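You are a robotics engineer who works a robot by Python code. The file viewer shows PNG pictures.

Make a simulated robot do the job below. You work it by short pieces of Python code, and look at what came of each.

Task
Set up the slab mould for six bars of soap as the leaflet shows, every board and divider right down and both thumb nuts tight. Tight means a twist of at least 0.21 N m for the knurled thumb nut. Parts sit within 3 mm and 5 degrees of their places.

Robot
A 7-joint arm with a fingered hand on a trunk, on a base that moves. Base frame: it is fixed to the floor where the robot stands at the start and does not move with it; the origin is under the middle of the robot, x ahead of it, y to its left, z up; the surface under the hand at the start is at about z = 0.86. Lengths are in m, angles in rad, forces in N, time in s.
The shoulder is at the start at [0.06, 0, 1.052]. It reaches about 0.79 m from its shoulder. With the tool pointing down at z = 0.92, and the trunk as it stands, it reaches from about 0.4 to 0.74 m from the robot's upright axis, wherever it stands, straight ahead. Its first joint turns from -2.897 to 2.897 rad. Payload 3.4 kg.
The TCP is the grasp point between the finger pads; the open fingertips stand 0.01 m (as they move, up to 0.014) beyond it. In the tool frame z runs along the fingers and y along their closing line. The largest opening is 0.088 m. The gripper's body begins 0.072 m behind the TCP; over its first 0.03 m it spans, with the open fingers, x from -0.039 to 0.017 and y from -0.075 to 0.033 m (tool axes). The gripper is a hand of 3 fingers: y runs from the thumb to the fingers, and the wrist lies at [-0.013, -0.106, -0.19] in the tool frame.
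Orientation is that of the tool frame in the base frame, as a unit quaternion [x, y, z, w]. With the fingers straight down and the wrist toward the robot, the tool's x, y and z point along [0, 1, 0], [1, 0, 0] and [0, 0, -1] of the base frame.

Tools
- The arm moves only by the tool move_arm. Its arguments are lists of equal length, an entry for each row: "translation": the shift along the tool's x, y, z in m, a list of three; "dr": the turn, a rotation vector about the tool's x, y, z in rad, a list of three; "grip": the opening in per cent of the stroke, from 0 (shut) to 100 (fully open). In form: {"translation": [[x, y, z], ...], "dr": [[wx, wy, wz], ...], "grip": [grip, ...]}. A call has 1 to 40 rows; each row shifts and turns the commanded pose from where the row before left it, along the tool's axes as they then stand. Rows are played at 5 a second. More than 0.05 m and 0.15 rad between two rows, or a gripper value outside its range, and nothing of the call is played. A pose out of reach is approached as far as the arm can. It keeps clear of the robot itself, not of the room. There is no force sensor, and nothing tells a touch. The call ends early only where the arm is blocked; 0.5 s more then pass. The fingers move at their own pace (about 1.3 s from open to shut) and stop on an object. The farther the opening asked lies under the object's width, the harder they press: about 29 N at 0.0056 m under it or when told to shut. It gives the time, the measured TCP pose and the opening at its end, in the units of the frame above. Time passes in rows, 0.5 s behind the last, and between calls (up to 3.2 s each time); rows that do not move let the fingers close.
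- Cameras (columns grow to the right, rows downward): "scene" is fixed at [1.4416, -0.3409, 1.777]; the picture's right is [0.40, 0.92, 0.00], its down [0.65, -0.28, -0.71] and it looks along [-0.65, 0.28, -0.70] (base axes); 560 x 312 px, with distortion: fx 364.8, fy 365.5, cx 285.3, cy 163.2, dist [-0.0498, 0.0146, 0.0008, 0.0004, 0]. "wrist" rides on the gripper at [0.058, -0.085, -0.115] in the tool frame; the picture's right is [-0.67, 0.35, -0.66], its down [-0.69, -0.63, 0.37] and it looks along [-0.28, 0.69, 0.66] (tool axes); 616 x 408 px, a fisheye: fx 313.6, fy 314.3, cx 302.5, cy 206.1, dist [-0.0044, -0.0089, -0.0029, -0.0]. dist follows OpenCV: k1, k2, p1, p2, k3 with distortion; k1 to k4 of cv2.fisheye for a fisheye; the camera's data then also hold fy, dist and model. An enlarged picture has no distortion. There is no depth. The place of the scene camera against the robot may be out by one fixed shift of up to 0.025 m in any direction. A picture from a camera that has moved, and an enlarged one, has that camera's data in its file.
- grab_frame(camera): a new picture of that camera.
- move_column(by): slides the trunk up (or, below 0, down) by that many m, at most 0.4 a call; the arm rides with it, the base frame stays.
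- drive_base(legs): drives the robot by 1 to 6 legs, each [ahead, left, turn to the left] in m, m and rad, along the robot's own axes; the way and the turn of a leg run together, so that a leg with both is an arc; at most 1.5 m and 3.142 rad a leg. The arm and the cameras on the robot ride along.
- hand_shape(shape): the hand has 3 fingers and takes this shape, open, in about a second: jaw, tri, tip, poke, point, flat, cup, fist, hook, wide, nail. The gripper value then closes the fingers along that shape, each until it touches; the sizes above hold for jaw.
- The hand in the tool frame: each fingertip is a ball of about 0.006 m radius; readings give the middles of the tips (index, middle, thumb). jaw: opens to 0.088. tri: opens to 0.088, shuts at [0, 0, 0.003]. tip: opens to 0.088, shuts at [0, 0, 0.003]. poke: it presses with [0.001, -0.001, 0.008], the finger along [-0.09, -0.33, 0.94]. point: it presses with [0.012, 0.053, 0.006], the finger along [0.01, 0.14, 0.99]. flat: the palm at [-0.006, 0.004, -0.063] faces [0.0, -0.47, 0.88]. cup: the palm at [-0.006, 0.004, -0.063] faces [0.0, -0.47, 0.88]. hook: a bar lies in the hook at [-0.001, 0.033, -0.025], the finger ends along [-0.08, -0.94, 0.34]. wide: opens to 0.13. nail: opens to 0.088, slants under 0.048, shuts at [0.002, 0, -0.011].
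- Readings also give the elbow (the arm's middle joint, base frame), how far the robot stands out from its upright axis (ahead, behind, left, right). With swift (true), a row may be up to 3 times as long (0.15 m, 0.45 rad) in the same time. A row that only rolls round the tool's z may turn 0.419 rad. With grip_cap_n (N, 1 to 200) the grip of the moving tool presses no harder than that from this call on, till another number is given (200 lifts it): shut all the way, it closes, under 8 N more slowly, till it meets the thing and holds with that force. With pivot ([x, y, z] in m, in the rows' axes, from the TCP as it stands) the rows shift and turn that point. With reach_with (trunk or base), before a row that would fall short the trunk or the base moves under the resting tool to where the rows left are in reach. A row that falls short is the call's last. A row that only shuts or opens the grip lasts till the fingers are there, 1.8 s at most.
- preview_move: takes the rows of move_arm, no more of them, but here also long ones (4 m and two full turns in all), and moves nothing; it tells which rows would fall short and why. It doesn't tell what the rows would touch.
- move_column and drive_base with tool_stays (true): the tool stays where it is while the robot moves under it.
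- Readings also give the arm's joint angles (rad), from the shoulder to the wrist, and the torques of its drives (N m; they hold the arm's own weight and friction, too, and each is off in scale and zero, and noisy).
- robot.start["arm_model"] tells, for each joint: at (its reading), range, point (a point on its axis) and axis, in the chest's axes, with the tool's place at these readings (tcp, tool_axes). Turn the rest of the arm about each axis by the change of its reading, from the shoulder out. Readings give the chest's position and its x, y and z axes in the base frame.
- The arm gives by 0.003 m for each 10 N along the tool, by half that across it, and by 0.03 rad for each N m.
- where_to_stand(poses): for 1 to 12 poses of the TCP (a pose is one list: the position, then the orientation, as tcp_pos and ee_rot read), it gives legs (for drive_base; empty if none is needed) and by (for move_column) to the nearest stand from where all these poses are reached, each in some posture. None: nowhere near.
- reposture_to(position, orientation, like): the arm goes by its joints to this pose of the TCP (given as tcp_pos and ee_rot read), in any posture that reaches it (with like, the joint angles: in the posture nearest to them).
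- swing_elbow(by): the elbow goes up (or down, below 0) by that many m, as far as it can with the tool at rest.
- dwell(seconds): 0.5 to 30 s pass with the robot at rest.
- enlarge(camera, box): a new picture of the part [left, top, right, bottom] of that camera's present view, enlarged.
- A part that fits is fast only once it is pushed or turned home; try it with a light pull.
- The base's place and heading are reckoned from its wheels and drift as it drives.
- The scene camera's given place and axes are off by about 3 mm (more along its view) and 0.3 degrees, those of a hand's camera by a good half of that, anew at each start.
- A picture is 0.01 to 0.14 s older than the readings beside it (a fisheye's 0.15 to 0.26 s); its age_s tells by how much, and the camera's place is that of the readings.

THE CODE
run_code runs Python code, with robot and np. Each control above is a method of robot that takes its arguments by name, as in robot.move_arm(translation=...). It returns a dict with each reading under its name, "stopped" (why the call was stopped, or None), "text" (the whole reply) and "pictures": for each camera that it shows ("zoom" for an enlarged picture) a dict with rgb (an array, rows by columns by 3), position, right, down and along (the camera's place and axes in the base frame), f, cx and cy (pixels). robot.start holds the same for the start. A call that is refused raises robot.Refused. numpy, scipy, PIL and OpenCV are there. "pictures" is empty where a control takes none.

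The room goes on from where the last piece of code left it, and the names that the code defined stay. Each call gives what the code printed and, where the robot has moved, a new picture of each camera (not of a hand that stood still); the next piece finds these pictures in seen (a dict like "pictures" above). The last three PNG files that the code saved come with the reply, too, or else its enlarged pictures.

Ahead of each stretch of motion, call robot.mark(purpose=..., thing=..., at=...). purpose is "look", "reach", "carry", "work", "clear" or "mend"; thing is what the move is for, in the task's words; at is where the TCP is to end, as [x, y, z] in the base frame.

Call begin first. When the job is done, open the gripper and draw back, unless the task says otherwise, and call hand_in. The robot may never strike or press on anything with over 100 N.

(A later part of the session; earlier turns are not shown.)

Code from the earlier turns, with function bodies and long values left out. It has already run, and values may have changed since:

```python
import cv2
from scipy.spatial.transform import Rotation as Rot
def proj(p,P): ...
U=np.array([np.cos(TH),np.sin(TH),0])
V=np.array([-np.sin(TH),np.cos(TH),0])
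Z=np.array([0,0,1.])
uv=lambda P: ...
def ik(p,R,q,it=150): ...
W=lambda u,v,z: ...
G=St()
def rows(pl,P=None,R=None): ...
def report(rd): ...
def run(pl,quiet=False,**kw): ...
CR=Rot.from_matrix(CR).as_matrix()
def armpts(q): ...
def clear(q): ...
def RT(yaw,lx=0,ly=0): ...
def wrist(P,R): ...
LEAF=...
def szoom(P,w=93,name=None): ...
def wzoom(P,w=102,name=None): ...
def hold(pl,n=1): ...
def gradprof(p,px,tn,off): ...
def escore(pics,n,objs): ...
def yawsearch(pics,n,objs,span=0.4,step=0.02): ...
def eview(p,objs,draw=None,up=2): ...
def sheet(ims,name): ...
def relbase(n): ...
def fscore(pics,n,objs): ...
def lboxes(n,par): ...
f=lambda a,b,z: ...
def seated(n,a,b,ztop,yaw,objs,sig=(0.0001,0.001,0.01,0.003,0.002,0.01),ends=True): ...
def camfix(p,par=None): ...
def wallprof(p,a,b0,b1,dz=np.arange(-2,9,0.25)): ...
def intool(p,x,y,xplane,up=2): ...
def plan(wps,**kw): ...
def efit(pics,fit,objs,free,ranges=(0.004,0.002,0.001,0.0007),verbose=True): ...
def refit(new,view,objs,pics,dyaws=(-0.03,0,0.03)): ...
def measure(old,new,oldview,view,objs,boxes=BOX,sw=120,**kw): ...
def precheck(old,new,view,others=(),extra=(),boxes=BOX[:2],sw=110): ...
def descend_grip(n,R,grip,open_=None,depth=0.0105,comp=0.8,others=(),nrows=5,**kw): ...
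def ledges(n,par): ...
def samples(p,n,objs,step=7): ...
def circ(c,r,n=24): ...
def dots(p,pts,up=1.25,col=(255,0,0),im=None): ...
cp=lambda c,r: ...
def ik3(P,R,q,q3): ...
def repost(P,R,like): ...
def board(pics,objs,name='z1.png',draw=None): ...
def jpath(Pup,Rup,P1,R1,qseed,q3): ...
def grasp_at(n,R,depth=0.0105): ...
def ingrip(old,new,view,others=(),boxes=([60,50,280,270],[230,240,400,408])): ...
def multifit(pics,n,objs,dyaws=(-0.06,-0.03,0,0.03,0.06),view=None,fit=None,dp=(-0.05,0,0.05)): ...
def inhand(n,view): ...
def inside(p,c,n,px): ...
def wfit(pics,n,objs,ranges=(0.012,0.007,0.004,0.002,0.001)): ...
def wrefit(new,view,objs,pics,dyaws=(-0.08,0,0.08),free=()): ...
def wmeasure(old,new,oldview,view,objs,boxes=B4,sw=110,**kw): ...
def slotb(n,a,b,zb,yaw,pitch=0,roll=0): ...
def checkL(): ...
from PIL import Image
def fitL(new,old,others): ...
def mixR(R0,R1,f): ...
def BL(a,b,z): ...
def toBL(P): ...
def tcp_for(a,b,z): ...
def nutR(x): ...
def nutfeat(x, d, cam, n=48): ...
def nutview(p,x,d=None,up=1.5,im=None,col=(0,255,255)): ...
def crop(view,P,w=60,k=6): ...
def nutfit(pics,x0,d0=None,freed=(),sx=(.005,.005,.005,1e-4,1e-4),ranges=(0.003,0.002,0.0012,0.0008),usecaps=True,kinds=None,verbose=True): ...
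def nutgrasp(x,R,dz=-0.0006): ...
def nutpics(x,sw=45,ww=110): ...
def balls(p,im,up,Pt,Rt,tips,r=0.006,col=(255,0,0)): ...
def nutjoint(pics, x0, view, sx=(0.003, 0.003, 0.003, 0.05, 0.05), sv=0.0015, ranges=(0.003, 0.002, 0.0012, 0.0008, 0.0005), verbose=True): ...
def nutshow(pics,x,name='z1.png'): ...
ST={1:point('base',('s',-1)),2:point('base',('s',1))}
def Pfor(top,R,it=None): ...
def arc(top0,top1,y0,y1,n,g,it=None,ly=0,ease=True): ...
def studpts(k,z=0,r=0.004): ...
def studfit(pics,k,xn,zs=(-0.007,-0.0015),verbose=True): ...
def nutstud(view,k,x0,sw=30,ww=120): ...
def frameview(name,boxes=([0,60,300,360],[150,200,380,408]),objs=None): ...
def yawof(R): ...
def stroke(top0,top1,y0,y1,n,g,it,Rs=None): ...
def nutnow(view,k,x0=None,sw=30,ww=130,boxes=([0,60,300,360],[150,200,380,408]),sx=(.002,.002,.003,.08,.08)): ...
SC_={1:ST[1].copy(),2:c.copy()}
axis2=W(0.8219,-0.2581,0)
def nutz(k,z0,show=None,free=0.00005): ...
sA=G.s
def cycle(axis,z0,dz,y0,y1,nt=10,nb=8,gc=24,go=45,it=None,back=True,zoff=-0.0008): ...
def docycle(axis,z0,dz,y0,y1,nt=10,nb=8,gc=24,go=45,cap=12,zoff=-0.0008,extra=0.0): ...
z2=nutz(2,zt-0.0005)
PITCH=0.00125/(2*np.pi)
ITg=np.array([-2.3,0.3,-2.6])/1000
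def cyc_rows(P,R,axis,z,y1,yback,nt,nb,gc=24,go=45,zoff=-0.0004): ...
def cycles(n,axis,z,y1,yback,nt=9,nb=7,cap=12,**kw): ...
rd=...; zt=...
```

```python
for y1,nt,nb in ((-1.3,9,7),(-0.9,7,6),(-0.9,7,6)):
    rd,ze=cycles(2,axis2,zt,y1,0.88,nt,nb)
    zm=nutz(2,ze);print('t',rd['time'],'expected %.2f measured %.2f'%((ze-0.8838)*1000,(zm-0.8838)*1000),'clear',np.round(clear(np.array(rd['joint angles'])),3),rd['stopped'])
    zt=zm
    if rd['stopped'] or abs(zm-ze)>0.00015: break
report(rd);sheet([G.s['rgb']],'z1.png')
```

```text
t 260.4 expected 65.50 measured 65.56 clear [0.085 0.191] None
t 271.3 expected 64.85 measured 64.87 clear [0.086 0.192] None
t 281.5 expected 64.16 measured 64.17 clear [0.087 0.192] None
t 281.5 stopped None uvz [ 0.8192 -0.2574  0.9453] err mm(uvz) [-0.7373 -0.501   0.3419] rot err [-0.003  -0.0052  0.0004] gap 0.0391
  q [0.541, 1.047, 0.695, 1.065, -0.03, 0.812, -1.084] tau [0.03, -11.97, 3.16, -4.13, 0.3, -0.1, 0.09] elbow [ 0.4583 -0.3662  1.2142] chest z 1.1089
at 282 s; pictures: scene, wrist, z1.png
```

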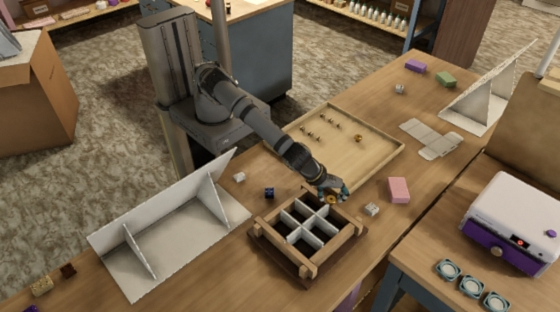

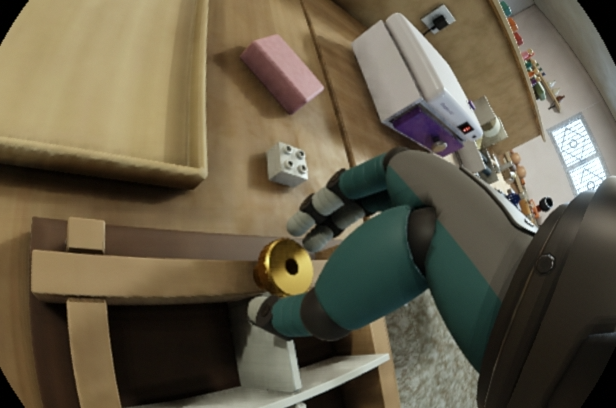

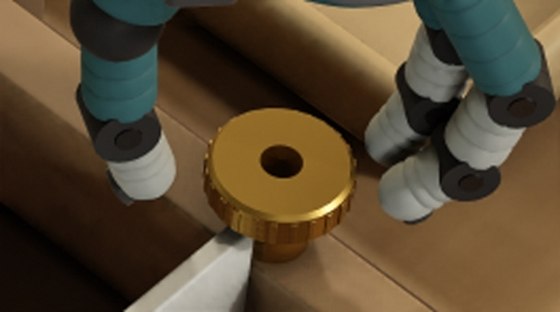

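```python
def turn(axis,z,y1,nt,gc=24,cap=12,zoff=-0.0004,close=True,dz=None):
    P,R=G.P,G.R;y0=yawof(R);z1=z-(PITCH*(y0-y1) if dz is None else dz);t1=axis+(z1+zoff)*Z
    pl=([[P,R,gc]] if close else [])+stroke(P+R@ITg,t1,y0,y1,nt,gc,ITg,R)
    rd=run(pl,quiet=True,grip_cap_n=cap);print('t',rd['time'],'yaw %.2f'%y1,'tau',rd['joint torques'],'tips',rd['fingertips'],'gap',rd['finger_gap'],rd['stopped']);return rd,z1
def back(yb,nb,go=45,dz=0):
    P,R=G.P,G.R;t=P+R@ITg
    return run([[P,R,go]]+stroke(t,t+dz*Z,yawof(R),yb,nb,go,ITg,R),quiet=True)
rd,ze=turn(axis2,zt,-0.9,7)
r=robot.grab_frame(camera='scene');print({k:v for k,v in r.items() if k not in('pictures','text')})
r=robot.grab_frame(camera='scene');print(r.get('joint torques'))
am=robot.start['arm_model'];print(am)
```

```text
t 284.2 yaw -0.90 tau [0.31, -12.89, -4.76, -4.84, -0.91, -0.47, 0.11] tips [[0.0048, 0.0169, 0.0035], [-0.0095, 0.0176, 0.0022], [-0.0001, -0.0184, 0.0016]] gap 0.0255 None
{'stopped': None, 'taken': ''}
None
{'at': [-1.17443, 0.00698, 0.0014, 1.69995, -0.63111, 1.22609, 1.33169], 'range': [[-2.86234, 2.86234], [-1.46608, 2.05949], [-2.56563, 2.56563], [0.03491, 2.56563], [-2.86234, 2.86234], [-2.00713, 2.00713], [-3.00197, 3.00197]], 'point': [[0.0606, -0.0009, -0.1532], [0.0607, -0.0011, 0.0003], [0.061, -0.0006, 0.0784], [0.0748, 0.032, 0.2605], [0.1145, 0.1271, 0.281], [0.195, 0.3203, 0.2524], [0.2371, 0.3204, 0.1965]], 'axis': [[-0.0007, 0.001, -1.0], [-0.9225, 0.3861, 0.001], [0.0034, 0.0054, 1.0], [-0.923, 0.3848, 0.001], [0.3811, 0.9146, -0.1351], [-0.7764, 0.2373, -0.5838], [0.6011, 0.0009, -0.7991]], 'slides': [False, False, False, False, False, False, False], 'tcp': [0.3007, 0.3332, 0.0626], 'tool_axes': [[-0.0001, 1.0, 0.0011], [1.0, 0.0001, -0.0008], [-0.0008, 0.0011, -1.0]]}
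at 284 s; pictures: scene, wrist
```

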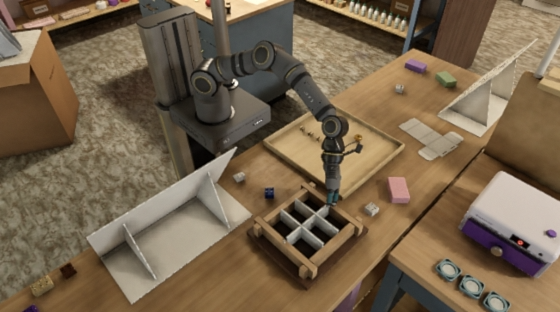

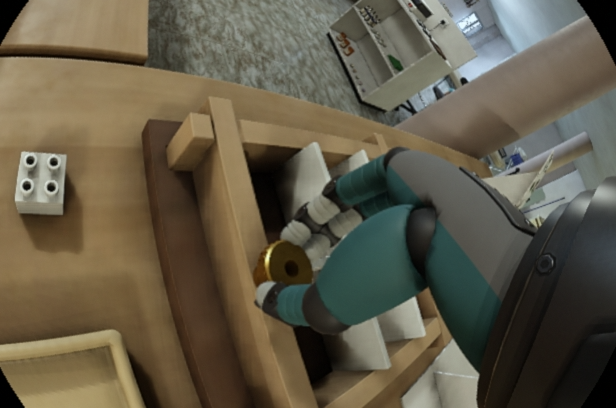

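```python
TAUFREE={'-0.9':[rd['joint torques']]}
rd=back(0.88,6);zm=nutz(2,ze);print('expected %.2f measured %.2f'%((ze-0.8838)*1000,(zm-0.8838)*1000));zt=zm;print(rd['joint torques'])
if zm-ze<0.00012:
    rd,ze=turn(axis2,zt,-0.9,7)
```

```text
expected 63.82 measured 63.79
[0.19, -12.02, 3.32, -4.19, 0.3, -0.13, 0.05]
t 290.0 yaw -0.90 tau [1.59, -10.82, -4.1, -2.8, -0.63, 0.09, 0.09] tips [[0.0057, 0.0157, 0.002], [-0.0102, 0.0183, 0.0032], [-0.0001, -0.0175, 0.0021]] gap 0.0243 None
at 290 s; pictures: scene, wrist, 545_zoom.png
```

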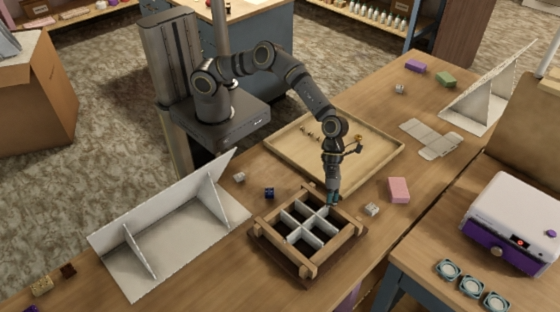

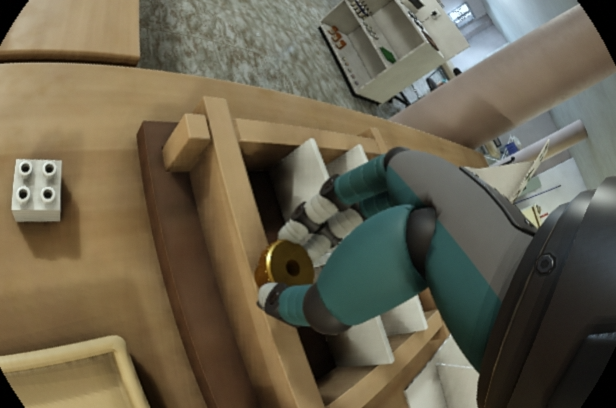

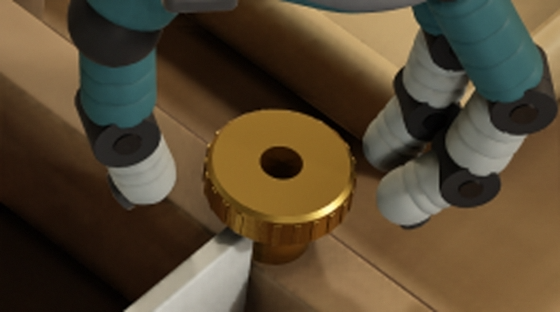

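```python
AT=np.array(am['at']);PT=np.array(am['point']);AX=np.array(am['axis']);AX/=np.linalg.norm(AX,axis=1)[:,None]
def chain(q):
    R=np.eye(3);t=np.zeros(3);ps=[];ax=[];Rs=[]
    for i in range(7):
        p=R@PT[i]+t;a=R@AX[i];ps.append(p);ax.append(a);D=Rot.from_rotvec(a*(q[i]-AT[i])).as_matrix();R=D@R;t=D@(t-p)+p;Rs.append(R)
    return np.array(ps),np.array(ax),Rs,R@np.array(am['tcp'])+t,R@np.array(am['tool_axes']).T
def greg(q,j):
    ps,ax,Rs,tcp,Rt=chain(q);g=np.array([0,0,1.]);f=[1.]
    for k in range(j,7):
        for e in np.eye(3): f.append(ax[j]@np.cross(Rs[k]@e,g)*0.1)
    return np.array(f)
LG=[r for r in G.log if 'joint torques' in r];print(len(LG))
Q=np.array([r['joint angles'] for r in LG]);TQ=np.array([r['joint torques'] for r in LG]);GP=np.array([r['finger_gap'] for r in LG])
GM=[]
for j in range(7):
    A=np.array([greg(q,j) for q in Q]);y=TQ[:,j];w=np.ones(len(y))
    for it_ in range(8):
        co=np.linalg.solve((A*w[:,None]).T@A+1e-5*np.eye(A.shape[1]),(A*w[:,None]).T@y);e=y-A@co;sd=1.48*np.median(abs(e));w=1/(1+(e/(2*sd))**2)
    GM.append((co,sd));print(j+1,'sd %.3f'%sd,'zero %.3f'%co[0],'last',e[-8:].round(2))
def wrench(rd,tau=None,verbose=True):
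    q=np.array(rd['joint angles']);ps,ax,Rs,tcp,Rt=chain(q);c=tcp+Rt@np.array([-0.0023,0.0003,0.002])
    tau=np.array(rd['joint torques']) if tau is None else tau
    e=tau-np.array([greg(q,j)@GM[j][0] for j in range(7)]);sd=np.array([g[1] for g in GM])
    J=np.array([np.r_[np.cross(a,c-p),a] for p,a in zip(ps,ax)])@np.block([[Rt,np.zeros((3,3))],[np.zeros((3,3)),Rt]])
    pr=np.array([10,10,10,0.1,0.1,1.0]);Hm=(J/sd[:,None]).T@(J/sd[:,None])+np.diag(1/pr**2);C=np.linalg.inv(Hm);w=C@(J/sd[:,None]).T@(e/sd)
    if verbose: print('dtau',e.round(2),'F(tool)',w[:3].round(1),'M',w[3:].round(3),'+-%.3f'%np.sqrt(C[5,5]))
    return w
for r in G.log[-12:]: wrench(r)
```

```text
85
1 sd 0.292 zero -0.167 last [-0.56 -0.55  0.58 -0.27  0.2   0.48  0.36  1.76]
2 sd 0.413 zero 1.858 last [ 0.17  0.2   0.09 -0.02  0.19 -1.19  0.15  0.85]
3 sd 0.203 zero 0.011 last [-0.13  0.09  0.07 -0.22 -0.14 -1.59  0.02 -0.89]
4 sd 0.292 zero 0.088 last [-0.04  0.17 -0.12 -0.2   0.03 -0.81 -0.03  1.2 ]
5 sd 0.051 zero -0.104 last [ 0.05  0.07  0.06 -0.05  0.04 -0.54  0.04 -0.26]
6 sd 0.080 zero -0.245 last [ 0.07  0.04  0.09 -0.11  0.09 -0.22  0.05  0.34]
7 sd 0.027 zero 0.131 last [ 0.04 -0.04 -0.    0.04  0.04  0.06 -0.    0.04]
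dtau [ 0.64 -0.33 -0.34  0.14 -0.11  0.21 -0.01] F(tool) [ 0.3 -1.8 -0.7] M [-0.008 -0.007 -0.007] +-0.066
dtau [ 1.12  0.63 -0.17  0.55 -0.06  0.34  0.04] F(tool) [-1.2  0.9  0.8] M [ 0.042 -0.005  0.098] +-0.064
dtau [-0.13 -0.32  0.22  0.08  0.04  0.03 -0.04] F(tool) [ 0.2  0.  -0.5] M [-0.004 -0.007 -0.059] +-0.066
dtau [ 0.46  0.18  0.16 -0.2  -0.03  0.07 -0.  ] F(tool) [ 0.  -0.7 -0.6] M [-0.007  0.014 -0.014] +-0.066
dtau [-0.56  0.17 -0.13 -0.04  0.05  0.07  0.04] F(tool) [0.3 0.3 0.4] M [0.026 0.006 0.029] +-0.065
dtau [-0.55  0.2   0.09  0.17  0.07  0.04 -0.04] F(tool) [0.2 0.7 0.5] M [-0.006  0.01  -0.07 ] +-0.065
dtau [ 0.58  0.09  0.07 -0.12  0.06  0.09 -0.  ] F(tool) [ 0.1 -0.8 -0.7] M [-0.071  0.045 -0.032] +-0.065
dtau [-0.27 -0.02 -0.22 -0.2  -0.05 -0.11  0.04] F(tool) [-0.4  0.4  0.4] M [ 0.05  -0.019  0.071] +-0.065
dtau [ 0.2   0.19 -0.14  0.03  0.04  0.09  0.04] F(tool) [ 0.3 -0.5 -0. ] M [-0.036  0.027  0.027] +-0.065
dtau [ 0.48 -1.19 -1.59 -0.81 -0.54 -0.22  0.06] F(tool) [-0.2  1.6 -3.1] M [-0.114 -0.06   0.069] +-0.063
dtau [ 0.36  0.15  0.02 -0.03  0.04  0.05 -0.  ] F(tool) [ 0.1 -0.4 -0.3] M [-0.051  0.032 -0.021] +-0.065
dtau [ 1.76  0.85 -0.89  1.2  -0.26  0.34  0.04] F(tool) [-1.9  2.   1.3] M [0.015 0.012 0.102] +-0.063
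at 290 s; pictures: none, as the robot has not moved
```

```python
rd=back(0.88,6);zm=nutz(2,ze);print('expected %.2f measured %.2f'%((ze-0.8838)*1000,(zm-0.8838)*1000));zt=zm;wrench(rd)
```

```text
expected 63.44 measured 63.73
dtau [-0.27  0.31 -0.09 -0.01  0.03  0.05  0.03] F(tool) [0.2 0.2 0.4] M [0.004 0.013 0.019] +-0.065
at 293 s; pictures: scene, wrist, 549_zoom.png
```

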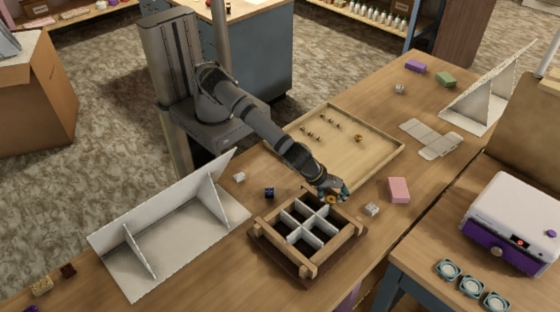

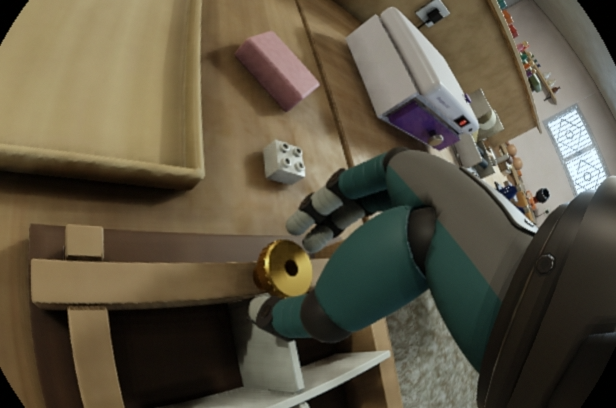

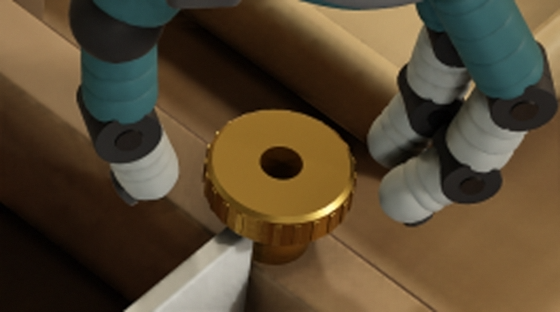

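```python
x=nutnow('v63',2,x0=np.r_[uv(SC_[2])[:2],zt,0,0],sx=(.0003,.0003,.0005,.01,.01))
w=wzoom(SC_[2]-0.004*Z,70);sheet([w['rgb'],szoom(SC_[2]+0.0*Z,20)['rgb']],'z2.png')
```

```text
n [92, 65] rms 0.45 nut [ 0.8225 -0.2582  0.9475 -0.0068  0.0131] view [-0.0022  0.0019  0.0008] tool-cmd [-0.3838  0.2766  1.3653] nut in tool [-3.3  0.7 -1.8] axis in tool [-0.009  0.011 -1.   ]
stem bottom - stud top mm [-0.36 -0.12 -7.42] top over base 63.65 tilt [-0.007  0.013]
at 293 s; pictures: z1.png, z2.png
```

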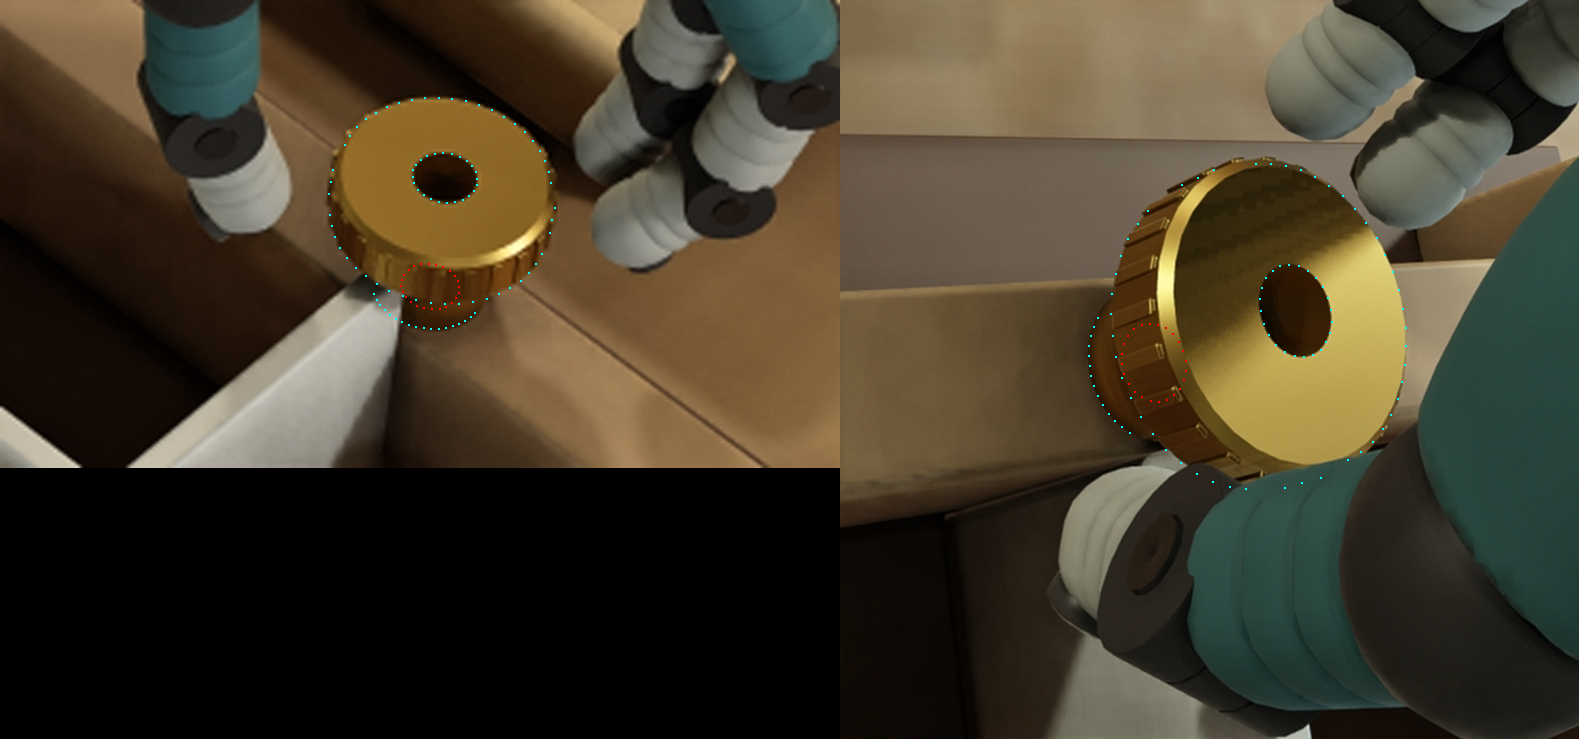

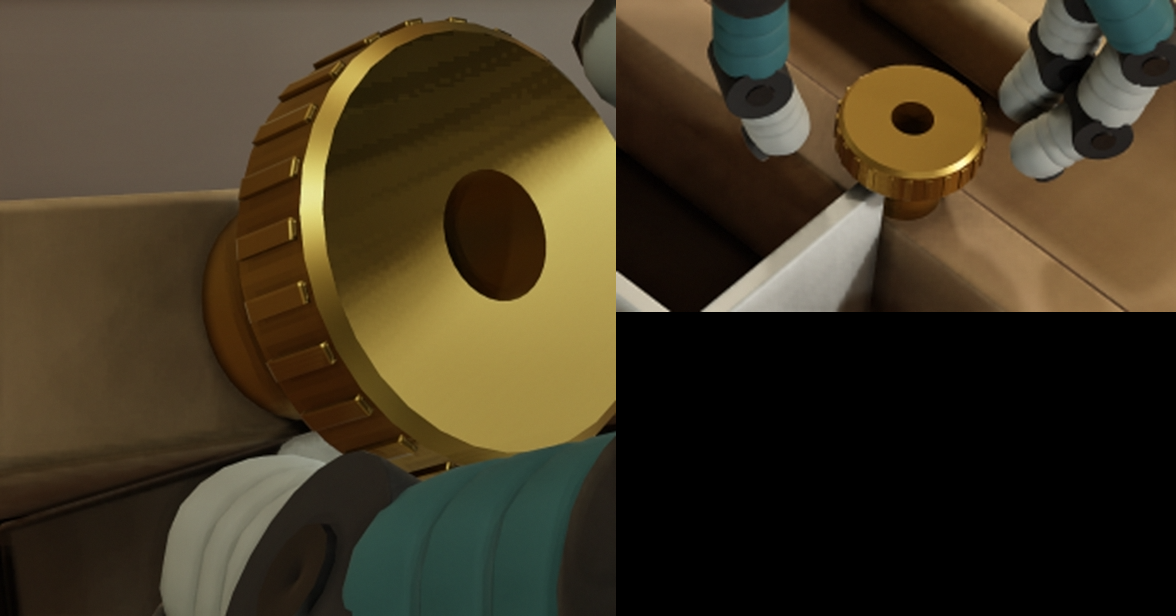

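```python
def unwrap(p,x,a0,a1,n=400,m=50):
    cam=camfix(p);c=W(*x[:3]);a=np.linspace(a0,a1,n);h=np.linspace(0.0005,0.0095,m)
    P=c+0.0153*(np.cos(a)[None,:,None]*U+np.sin(a)[None,:,None]*V)-h[:,None,None]*Z;px=proj(cam,P.reshape(-1,3)).reshape(m,n,2).astype(np.float32)
    return cv2.remap(p['rgb'],px[...,0],px[...,1],cv2.INTER_LINEAR),a
def camaz(p,x): w=uv(np.array(camfix(p)['position'])-W(*x[:3]));return np.arctan2(w[1],w[0])
def ribphase(p,x,lo=-0.8,hi=0.8,N=None):
    az=camaz(p,x);im,a=unwrap(p,x,az+lo,az+hi);g=im.astype(float).mean(2);g=g/cv2.GaussianBlur(g,(0,0),sigmaX=25,sigmaY=0.5)
    e=np.abs(cv2.Sobel(cv2.GaussianBlur(g,(0,0),1.5),cv2.CV_64F,1,0))[10:42].mean(0);e-=e.mean();wn=np.hanning(len(a))
    if N is None: return [(n,round(abs((e*wn*np.exp(1j*n*a)).sum()),2)) for n in range(18,34,2)],im
    z=(e*wn*np.exp(1j*N*a)).sum();return np.angle(z)/N,abs(z),im
xn=np.r_[uv(SC_[2])[:2],zt,0,0]
s=szoom(SC_[2]+0.012*Z,16);r1,i1=ribphase(s,xn);r2,i2=ribphase(G.pics[1],x,-0.9,0.7);print(r1,r2)
Image.fromarray(np.vstack([i1,i2])).resize((1600,400),Image.BICUBIC).save('z1.png')
```

```text
[(18, np.float64(2.04)), (20, np.float64(1.41)), (22, np.float64(0.98)), (24, np.float64(1.9)), (26, np.float64(2.26)), (28, np.float64(1.44)), (30, np.float64(1.5)), (32, np.float64(2.23))] [(18, np.float64(1.85)), (20, np.float64(1.73)), (22, np.float64(4.05)), (24, np.float64(6.51)), (26, np.float64(6.79)), (28, np.float64(4.69)), (30, np.float64(1.96)), (32, np.float64(0.7))]
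at 293 s; pictures: z1.png
```

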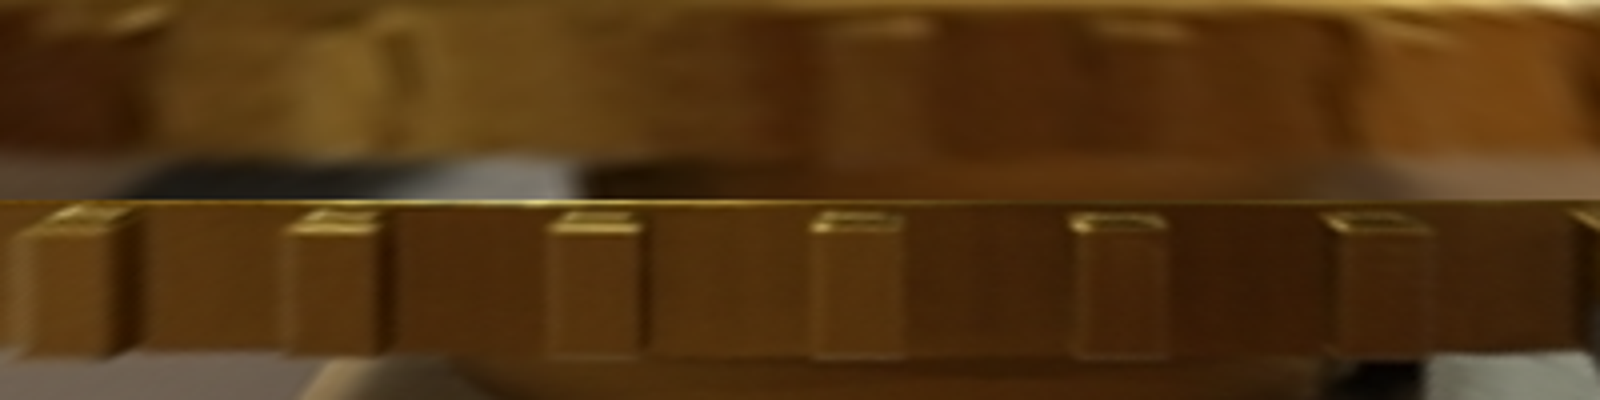

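```python
def ribs(p,x,lo=-0.8,hi=0.6):
    az=camaz(p,x);im,a=unwrap(p,x,az+lo,az+hi);g=im.astype(float).mean(2);t=g[3:11].max(0)/g[14:30].mean(0);t=t-cv2.GaussianBlur(t[None],(0,0),40)[0]
    z=(t*np.hanning(len(a))*np.exp(24j*a)).sum();return np.angle(z)/24,abs(z),im
ph0=ribs(G.pics[1],x);print(ph0[:2],ribs(s,xn,-0.3,0.9)[:2])
Pn=G.P+G.R@np.array([-0.0007,0.0003,0.0010])
axT=Pn+G.R@ITg;print(uv(axT))
robot.mark(purpose='work',thing='first thumb nut, tighten',at=[float(v) for v in Pn])
pl=[[Pn,G.R,45],[Pn,G.R,12]]
rd=run(pl,quiet=True,grip_cap_n=200);print(rd['fingertips'],rd['finger_gap']);wrench(rd)
def twist(dy,n=2,g=None):
    y=yawof(G.R);t=G.P+G.R@ITg;rd=run(hold(stroke(t,t,y,y-dy,n,G.g if g is None else g,ITg,G.R),1),quiet=True);print('t',rd['time'],'yaw %.2f'%(y-dy),rd['fingertips'],rd['finger_gap'],rd['stopped']);wrench(rd);return rd
rd=twist(0.25)
```

```text
(np.float64(-0.0700891979566758), np.float64(61.474428881910335)) (np.float64(-0.0993575312093445), np.float64(18.369738005570124))
[ 0.8226 -0.2583  0.9458]
[[0.0049, 0.0172, 0.0029], [-0.0096, 0.0171, 0.0028], [0.0008, -0.0179, 0.0017]] 0.0212
dtau [ 0.76 -0.8  -0.63 -0.8  -0.24 -0.22 -0.06] F(tool) [-1.5 -0.9 -0.7] M [ 0.028 -0.013 -0.007] +-0.065
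t 295.3 yaw 0.63 [[0.0016, 0.0158, 0.0028], [-0.0092, 0.0176, 0.0027], [-0.0033, -0.0173, 0.0023]] 0.0205 None
dtau [ 4.76 -1.47 -2.38 -3.09 -0.83 -1.02 -0.11] F(tool) [-7.2 -2.4 -2.4] M [0.007 0.011 0.125] +-0.067
at 295 s; pictures: scene, wrist
```

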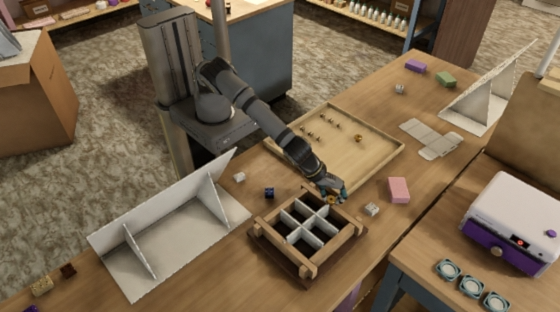

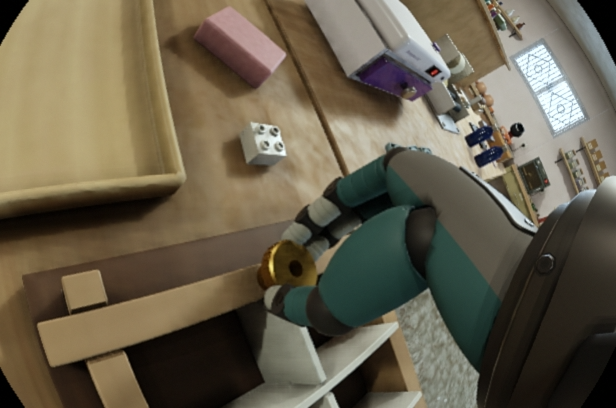

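```python
def ribnow(view,k,zt,ww=110):
    frameview(view);x0=np.r_[uv(SC_[k])[:2],zt,0,0];pics=nutpics(x0-[0,0,0.002,0,0],sw=26,ww=ww)
    x,it=nutjoint(pics,x0,view,sx=(.0004,.0004,.0002,.01,.01),sv=0.001,verbose=False);ph,amp,im=ribs(pics[1],x);print('rib phase %.3f amp %.1f'%(ph,amp),'nut in tool',it.round(1),'nut',x)
    sheet([nutview(pics[0],x,up=1.2),pics[1]['rgb'],np.array(Image.fromarray(im).resize((400,150)))],'z1.png');G.pics=pics;return ph
ph=ribnow('v64',2,zt)
```

```text
rib phase -0.105 amp 61.1 nut in tool [-4.4  0.6 -4. ] nut [ 0.8228 -0.2584  0.9475 -0.0023  0.0086]
at 295 s; pictures: z1.png
```

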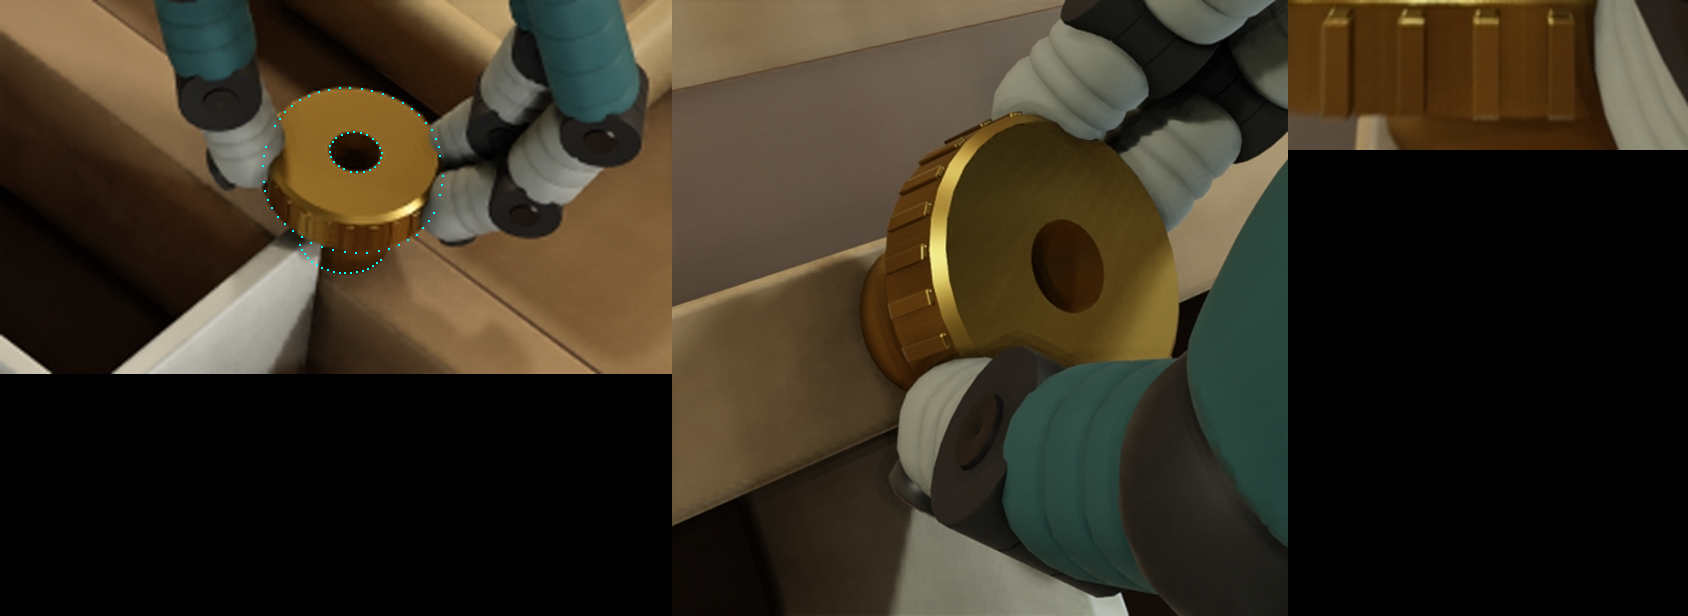

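```python
rd=twist(0.25)
```

```text
t 296.3 yaw 0.38 [[0.001, 0.017, 0.0036], [-0.0103, 0.0161, 0.0033], [-0.0033, -0.0173, 0.0023]] 0.019 None
dtau [ 1.56 -0.57 -1.56 -1.14 -0.24 -0.34  0.16] F(tool) [-2.7 -0.4 -0.7] M [ 0.056 -0.06   0.331] +-0.070
at 296 s; pictures: scene, wrist
```

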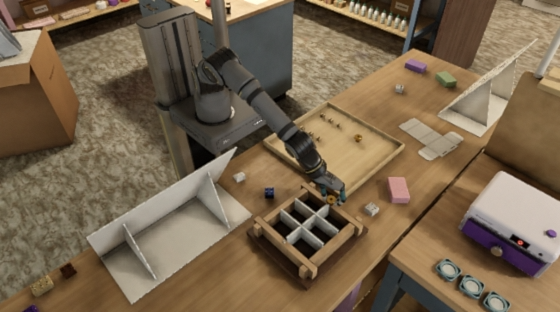

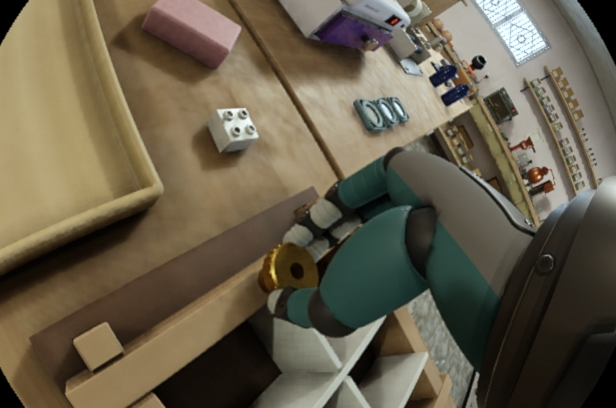

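```python
ph=ribnow('v65',2,zt)
```

```text
rib phase 0.031 amp 78.8 nut in tool [-5.7  0.  -4. ] nut [ 0.8228 -0.2583  0.9475  0.0034  0.0054]
at 296 s; pictures: z1.png
```

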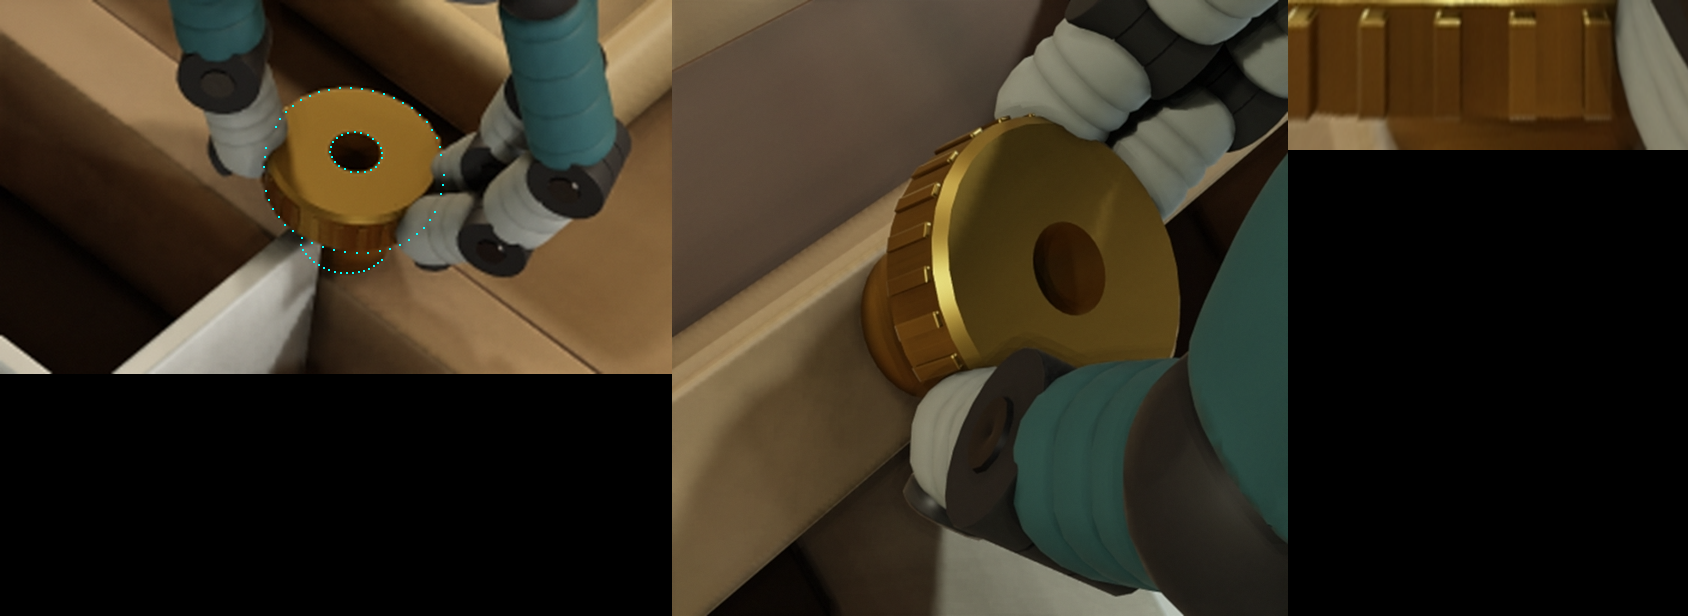

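```python
rd=twist(0.25)
```

```text
t 297.1 yaw 0.13 [[0.0016, 0.0169, 0.0022], [-0.0103, 0.0161, 0.0033], [-0.0058, -0.0175, 0.0018]] 0.0188 None
dtau [ 0.7   0.13 -1.47  0.9  -0.07  0.43  0.27] F(tool) [-1.2 -2.9  0. ] M [ 0.008 -0.108  0.47 ] +-0.073
at 297 s; pictures: scene, wrist
```

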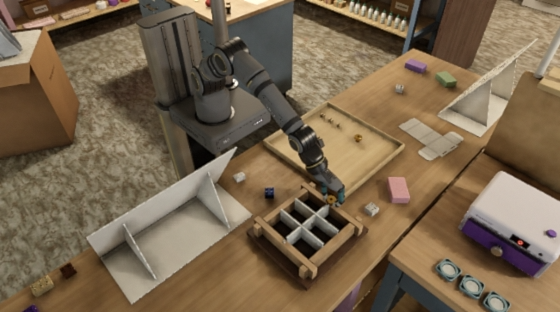

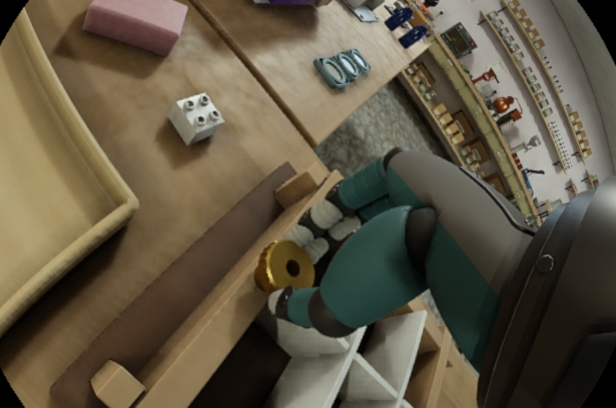

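```python
ph=ribnow('v66',2,zt)
```

```text
rib phase -0.018 amp 88.8 nut in tool [-2.9 -0.4 -3.9] nut [ 0.8228 -0.2584  0.9475  0.005   0.0066]
at 297 s; pictures: z1.png
```

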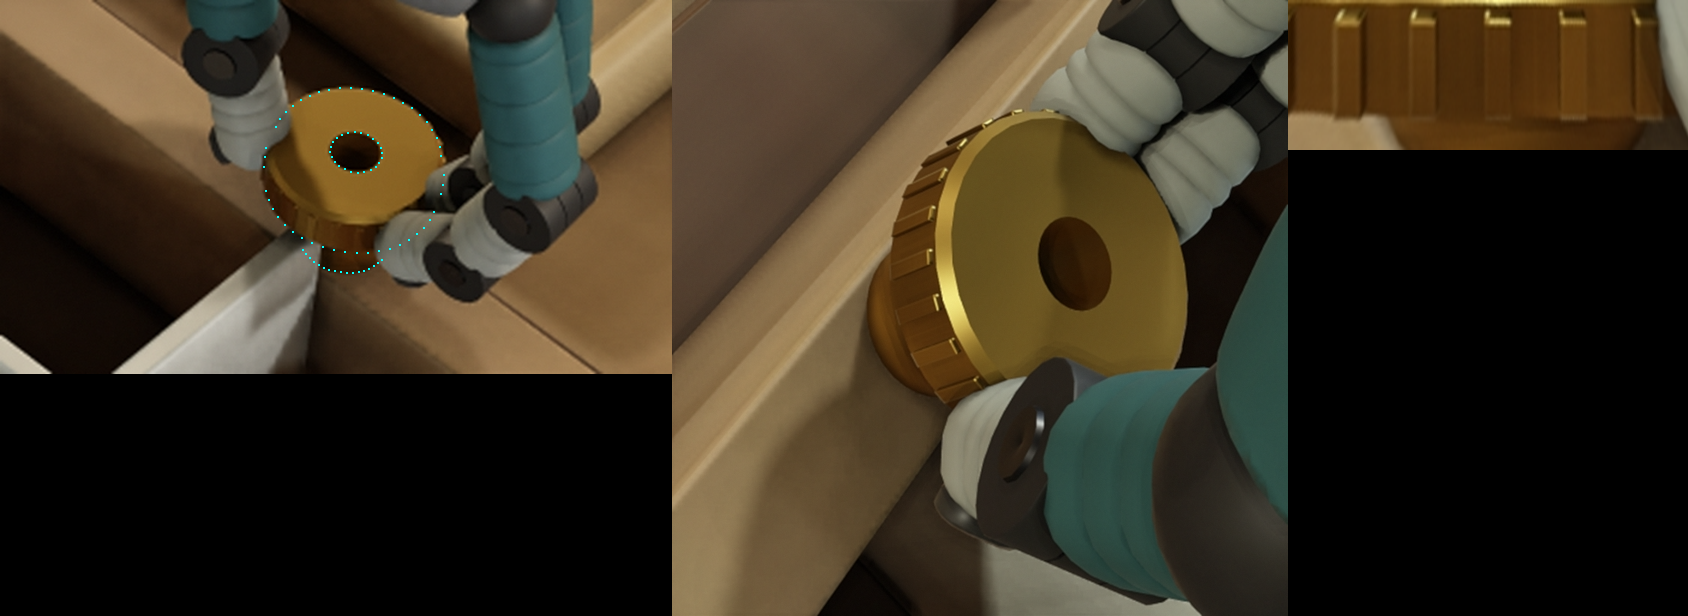

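```python
rd=robot.dwell(seconds=0.5);wrench(rd)
CH=np.array(G.rd['chest position']);print(CH)
q=np.array([-0.25,1.06,-0.63,0.97,-0.12,1.0,1.55])
for y in np.arange(-1.4,0.31,0.1):
    R=RT(y,0,0);P=ST[1]+0.018*Z-R@ITg;q,e=ik(CR.T@(P-CH),CR.T@R,q);a=armpts(q)
    print('%.1f'%y,q.round(2),'err %.4f'%e,'clear',np.round(clear(q),3),'ext %.3f'%np.linalg.norm(a[3]-a[0]),wrist(P,R).round(3))
```

```text
dtau [0.79 1.08 0.   0.97 0.19 0.36 0.29] F(tool) [ 0.3 -1.4  1.3] M [-0.008  0.028  0.351] +-0.073
[ 0.2648 -0.189   1.1078]
-1.4 [-0.01  1.21 -0.57  0.66 -0.1   1.13  1.31] err 0.0000 clear [0.135 0.275] ext 0.563 [ 0.796 -0.351  1.137]
-1.3 [-0.04  1.14 -0.55  0.8  -0.11  1.    1.23] err 0.0000 clear [0.135 0.267] ext 0.553 [ 0.786 -0.355  1.137]
-1.2 [-0.05  1.08 -0.54  0.9  -0.12  0.9   1.15] err 0.0000 clear [0.132 0.259] ext 0.544 [ 0.776 -0.359  1.137]
-1.1 [-0.04  1.04 -0.51  0.98 -0.13  0.8   1.06] err 0.0000 clear [0.127 0.25 ] ext 0.536 [ 0.767 -0.364  1.137]
-1.0 [-0.03  0.99 -0.48  1.05 -0.13  0.71  0.96] err 0.0000 clear [0.121 0.241] ext 0.529 [ 0.758 -0.371  1.137]
-0.9 [-0.    0.95 -0.43  1.11 -0.14  0.64  0.85] err 0.0000 clear [0.113 0.232] ext 0.522 [ 0.75  -0.378  1.137]
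-0.8 [ 0.04  0.92 -0.38  1.15 -0.13  0.57  0.73] err 0.0000 clear [0.105 0.222] ext 0.517 [ 0.743 -0.385  1.137]
-0.7 [ 0.09  0.89 -0.31  1.19 -0.13  0.52  0.61] err 0.0000 clear [0.096 0.212] ext 0.512 [ 0.737 -0.394  1.137]
-0.6 [ 0.16  0.86 -0.22  1.21 -0.12  0.47  0.47] err 0.0000 clear [0.087 0.202] ext 0.509 [ 0.731 -0.403  1.137]
-0.5 [ 0.24  0.85 -0.13  1.23 -0.11  0.44  0.33] err 0.0000 clear [0.079 0.193] ext 0.507 [ 0.726 -0.413  1.137]
-0.4 [ 0.32  0.84 -0.03  1.23 -0.1   0.43  0.18] err 0.0000 clear [0.071 0.183] ext 0.507 [ 0.723 -0.423  1.137]
-0.3 [ 0.41  0.85  0.08  1.22 -0.09  0.43  0.02] err 0.0000 clear [0.065 0.173] ext 0.507 [ 0.72  -0.433  1.137]
-0.2 [ 0.5   0.86  0.19  1.21 -0.07  0.44 -0.13] err 0.0000 clear [0.06  0.164] ext 0.509 [ 0.719 -0.444  1.137]
-0.1 [ 0.57  0.89  0.29  1.19 -0.07  0.47 -0.28] err 0.0000 clear [0.058 0.156] ext 0.513 [ 0.718 -0.454  1.137]
0.0 [ 0.64  0.92  0.38  1.15 -0.06  0.51 -0.42] err 0.0000 clear [0.056 0.148] ext 0.517 [ 0.719 -0.465  1.137]
0.1 [ 0.69  0.96  0.46  1.11 -0.06  0.57 -0.55] err 0.0000 clear [0.054 0.141] ext 0.522 [ 0.72  -0.476  1.137]
0.2 [ 0.73  1.    0.52  1.05 -0.05  0.63 -0.68] err 0.0000 clear [0.051 0.135] ext 0.529 [ 0.723 -0.486  1.137]
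0.3 [ 0.75  1.05  0.58  0.98 -0.06  0.71 -0.79] err 0.0000 clear [0.049 0.131] ext 0.536 [ 0.727 -0.496  1.137]
at 298 s; pictures: scene, wrist
```

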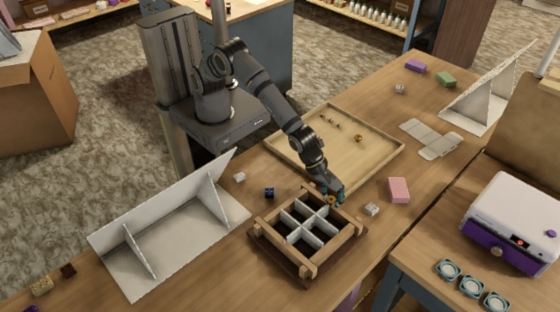

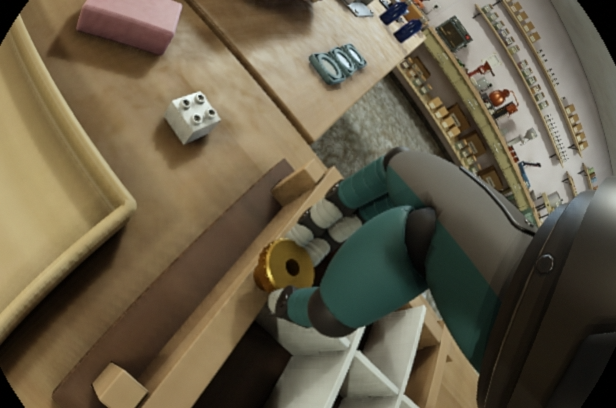

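```python
print(uv(LEAF[0]),uv(LEAF[-1]),len(LEAF))
def sweep(q3,ys,y0=-0.9,verbose=True):
    R=RT(y0,0,0);P=ST[1]+0.018*Z-R@ITg
    r=ik3(P,R,np.array([0,0.95,-0.43,1.11,-0.14,0.64,0.85]),q3);q0=r[0] if isinstance(r,tuple) else r
    out={}
    for yy in ([y for y in ys if y>=y0],[y for y in ys if y<y0][::-1]):
        q=q0.copy();yp=y0
        for y in yy:
            for t in np.linspace(yp,y,4)[1:]:
                R=RT(t,0,0);P=ST[1]+0.018*Z-R@ITg;q,e=ik(CR.T@(P-CH),CR.T@R,q)
            yp=y;a=armpts(q);out[y]=(q.copy(),clear(q)[0],uv(a[1]),np.linalg.norm(a[3]-a[0]),e)
    if verbose:
        for y in ys: print('  %.2f'%y,out[y][0].round(2),'clear %.3f'%out[y][1],'elbow',out[y][2].round(3),'ext %.3f err %.4f'%out[y][3:])
    return out
ys=[-1.48,-1.4,-1.2,-0.9,-0.6,-0.4,-0.2,0.0,0.2,0.4]
for q3 in (-0.8,-1.1,-1.4): print(q3);sweep(q3,ys)
```

```text
[ 0.6127 -0.4288  1.1266] [ 0.4637 -0.7     0.8626] 180
-0.8
  -1.48 [-0.05  1.37 -1.    0.49  0.35  1.26  1.28] clear 0.138 elbow [ 0.501 -0.277  1.142] ext 0.571 err 0.0000
  -1.40 [-0.12  1.31 -0.99  0.66  0.35  1.14  1.18] clear 0.144 elbow [ 0.499 -0.26   1.156] ext 0.563 err 0.0000
  -1.20 [-0.19  1.21 -0.94  0.9   0.35  0.91  0.95] clear 0.142 elbow [ 0.491 -0.241  1.182] ext 0.544 err 0.0001
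  -0.90 [-0.18  1.06 -0.8   1.11  0.36  0.66  0.59] clear 0.121 elbow [ 0.479 -0.244  1.214] ext 0.522 err 0.0000
  -0.60 [-0.04  0.93 -0.57  1.21  0.39  0.49  0.16] clear 0.094 elbow [ 0.467 -0.272  1.241] ext 0.509 err 0.0000
  -0.40 [ 0.11  0.87 -0.37  1.23  0.42  0.45 -0.15] clear 0.077 elbow [ 0.459 -0.3    1.251] ext 0.507 err 0.0000
  -0.20 [ 0.28  0.86 -0.17  1.21  0.44  0.47 -0.45] clear 0.065 elbow [ 0.452 -0.329  1.252] ext 0.509 err 0.0000
  0.00 [ 0.41  0.89 -0.01  1.15  0.47  0.54 -0.72] clear 0.060 elbow [ 0.448 -0.354  1.246] ext 0.517 err 0.0000
  0.20 [ 0.51  0.94  0.1   1.05  0.47  0.67 -0.94] clear 0.057 elbow [ 0.448 -0.373  1.233] ext 0.529 err 0.0000
  0.40 [ 0.56  1.03  0.17  0.9   0.46  0.83 -1.12] clear 0.053 elbow [ 0.452 -0.386  1.212] ext 0.545 err 0.0000
-1.1
  -1.48 [-0.09  1.45 -1.31  0.49  0.68  1.3   1.21] clear 0.142 elbow [ 0.502 -0.272  1.131] ext 0.571 err 0.0000
  -1.40 [-0.17  1.41 -1.3   0.66  0.69  1.19  1.09] clear 0.148 elbow [ 0.501 -0.251  1.139] ext 0.563 err 0.0000
  -1.20 [-0.27  1.34 -1.24  0.9   0.72  0.98  0.82] clear 0.146 elbow [ 0.495 -0.226  1.157] ext 0.544 err 0.0001
  -0.90 [-0.29  1.2  -1.1   1.11  0.78  0.74  0.4 ] clear 0.126 elbow [ 0.486 -0.22   1.187] ext 0.522 err 0.0000
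  -0.60 [-0.2   1.05 -0.89  1.21  0.85  0.58 -0.08] clear 0.099 elbow [ 0.477 -0.241  1.219] ext 0.509 err 0.0000
  -0.40 [-0.09  0.97 -0.73  1.23  0.9   0.55 -0.41] clear 0.082 elbow [ 0.471 -0.265  1.234] ext 0.507 err 0.0000
  -0.20 [ 0.04  0.93 -0.58  1.21  0.95  0.58 -0.71] clear 0.069 elbow [ 0.467 -0.29   1.24 ] ext 0.509 err 0.0000
  0.00 [ 0.15  0.94 -0.47  1.15  0.98  0.66 -0.96] clear 0.062 elbow [ 0.465 -0.312  1.238] ext 0.517 err 0.0000
  0.20 [ 0.24  0.98 -0.39  1.05  0.99  0.79 -1.15] clear 0.059 elbow [ 0.466 -0.332  1.228] ext 0.529 err 0.0000
  0.40 [ 0.32  1.05 -0.34  0.9   0.97  0.95 -1.29] clear 0.055 elbow [ 0.47  -0.35   1.209] ext 0.545 err 0.0000
-1.4
  -1.48 [-0.1   1.52 -1.59  0.49  0.98  1.35  1.17] clear 0.143 elbow [ 0.503 -0.271  1.121] ext 0.571 err 0.0000
  -1.40 [-0.18  1.52 -1.57  0.66  1.    1.25  1.03] clear 0.149 elbow [ 0.502 -0.249  1.122] ext 0.563 err 0.0000
  -1.20 [-0.29  1.48 -1.52  0.9   1.05  1.07  0.73] clear 0.148 elbow [ 0.497 -0.219  1.129] ext 0.544 err 0.0001
  -0.90 [-0.36  1.39 -1.4   1.11  1.17  0.87  0.27] clear 0.129 elbow [ 0.491 -0.204  1.15 ] ext 0.522 err 0.0000
  -0.60 [-0.33  1.26 -1.25  1.21  1.3   0.76 -0.24] clear 0.103 elbow [ 0.487 -0.212  1.178] ext 0.509 err 0.0000
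  -0.40 [-0.27  1.19 -1.15  1.23  1.39  0.76 -0.56] clear 0.087 elbow [ 0.486 -0.227  1.193] ext 0.507 err 0.0000
  -0.20 [-0.19  1.14 -1.07  1.21  1.46  0.8  -0.85] clear 0.073 elbow [ 0.485 -0.246  1.201] ext 0.509 err 0.0000
  0.00 [-0.1   1.13 -1.    1.15  1.5   0.9  -1.07] clear 0.063 elbow [ 0.486 -0.267  1.202] ext 0.517 err 0.0000
  0.20 [-0.    1.15 -0.95  1.05  1.51  1.01 -1.24] clear 0.055 elbow [ 0.487 -0.289  1.196] ext 0.529 err 0.0000
  0.40 [ 0.1   1.2  -0.91  0.9   1.5   1.14 -1.37] clear 0.048 elbow [ 0.488 -0.314  1.183] ext 0.545 err 0.0000
at 298 s; pictures: none, as the robot has not moved
```

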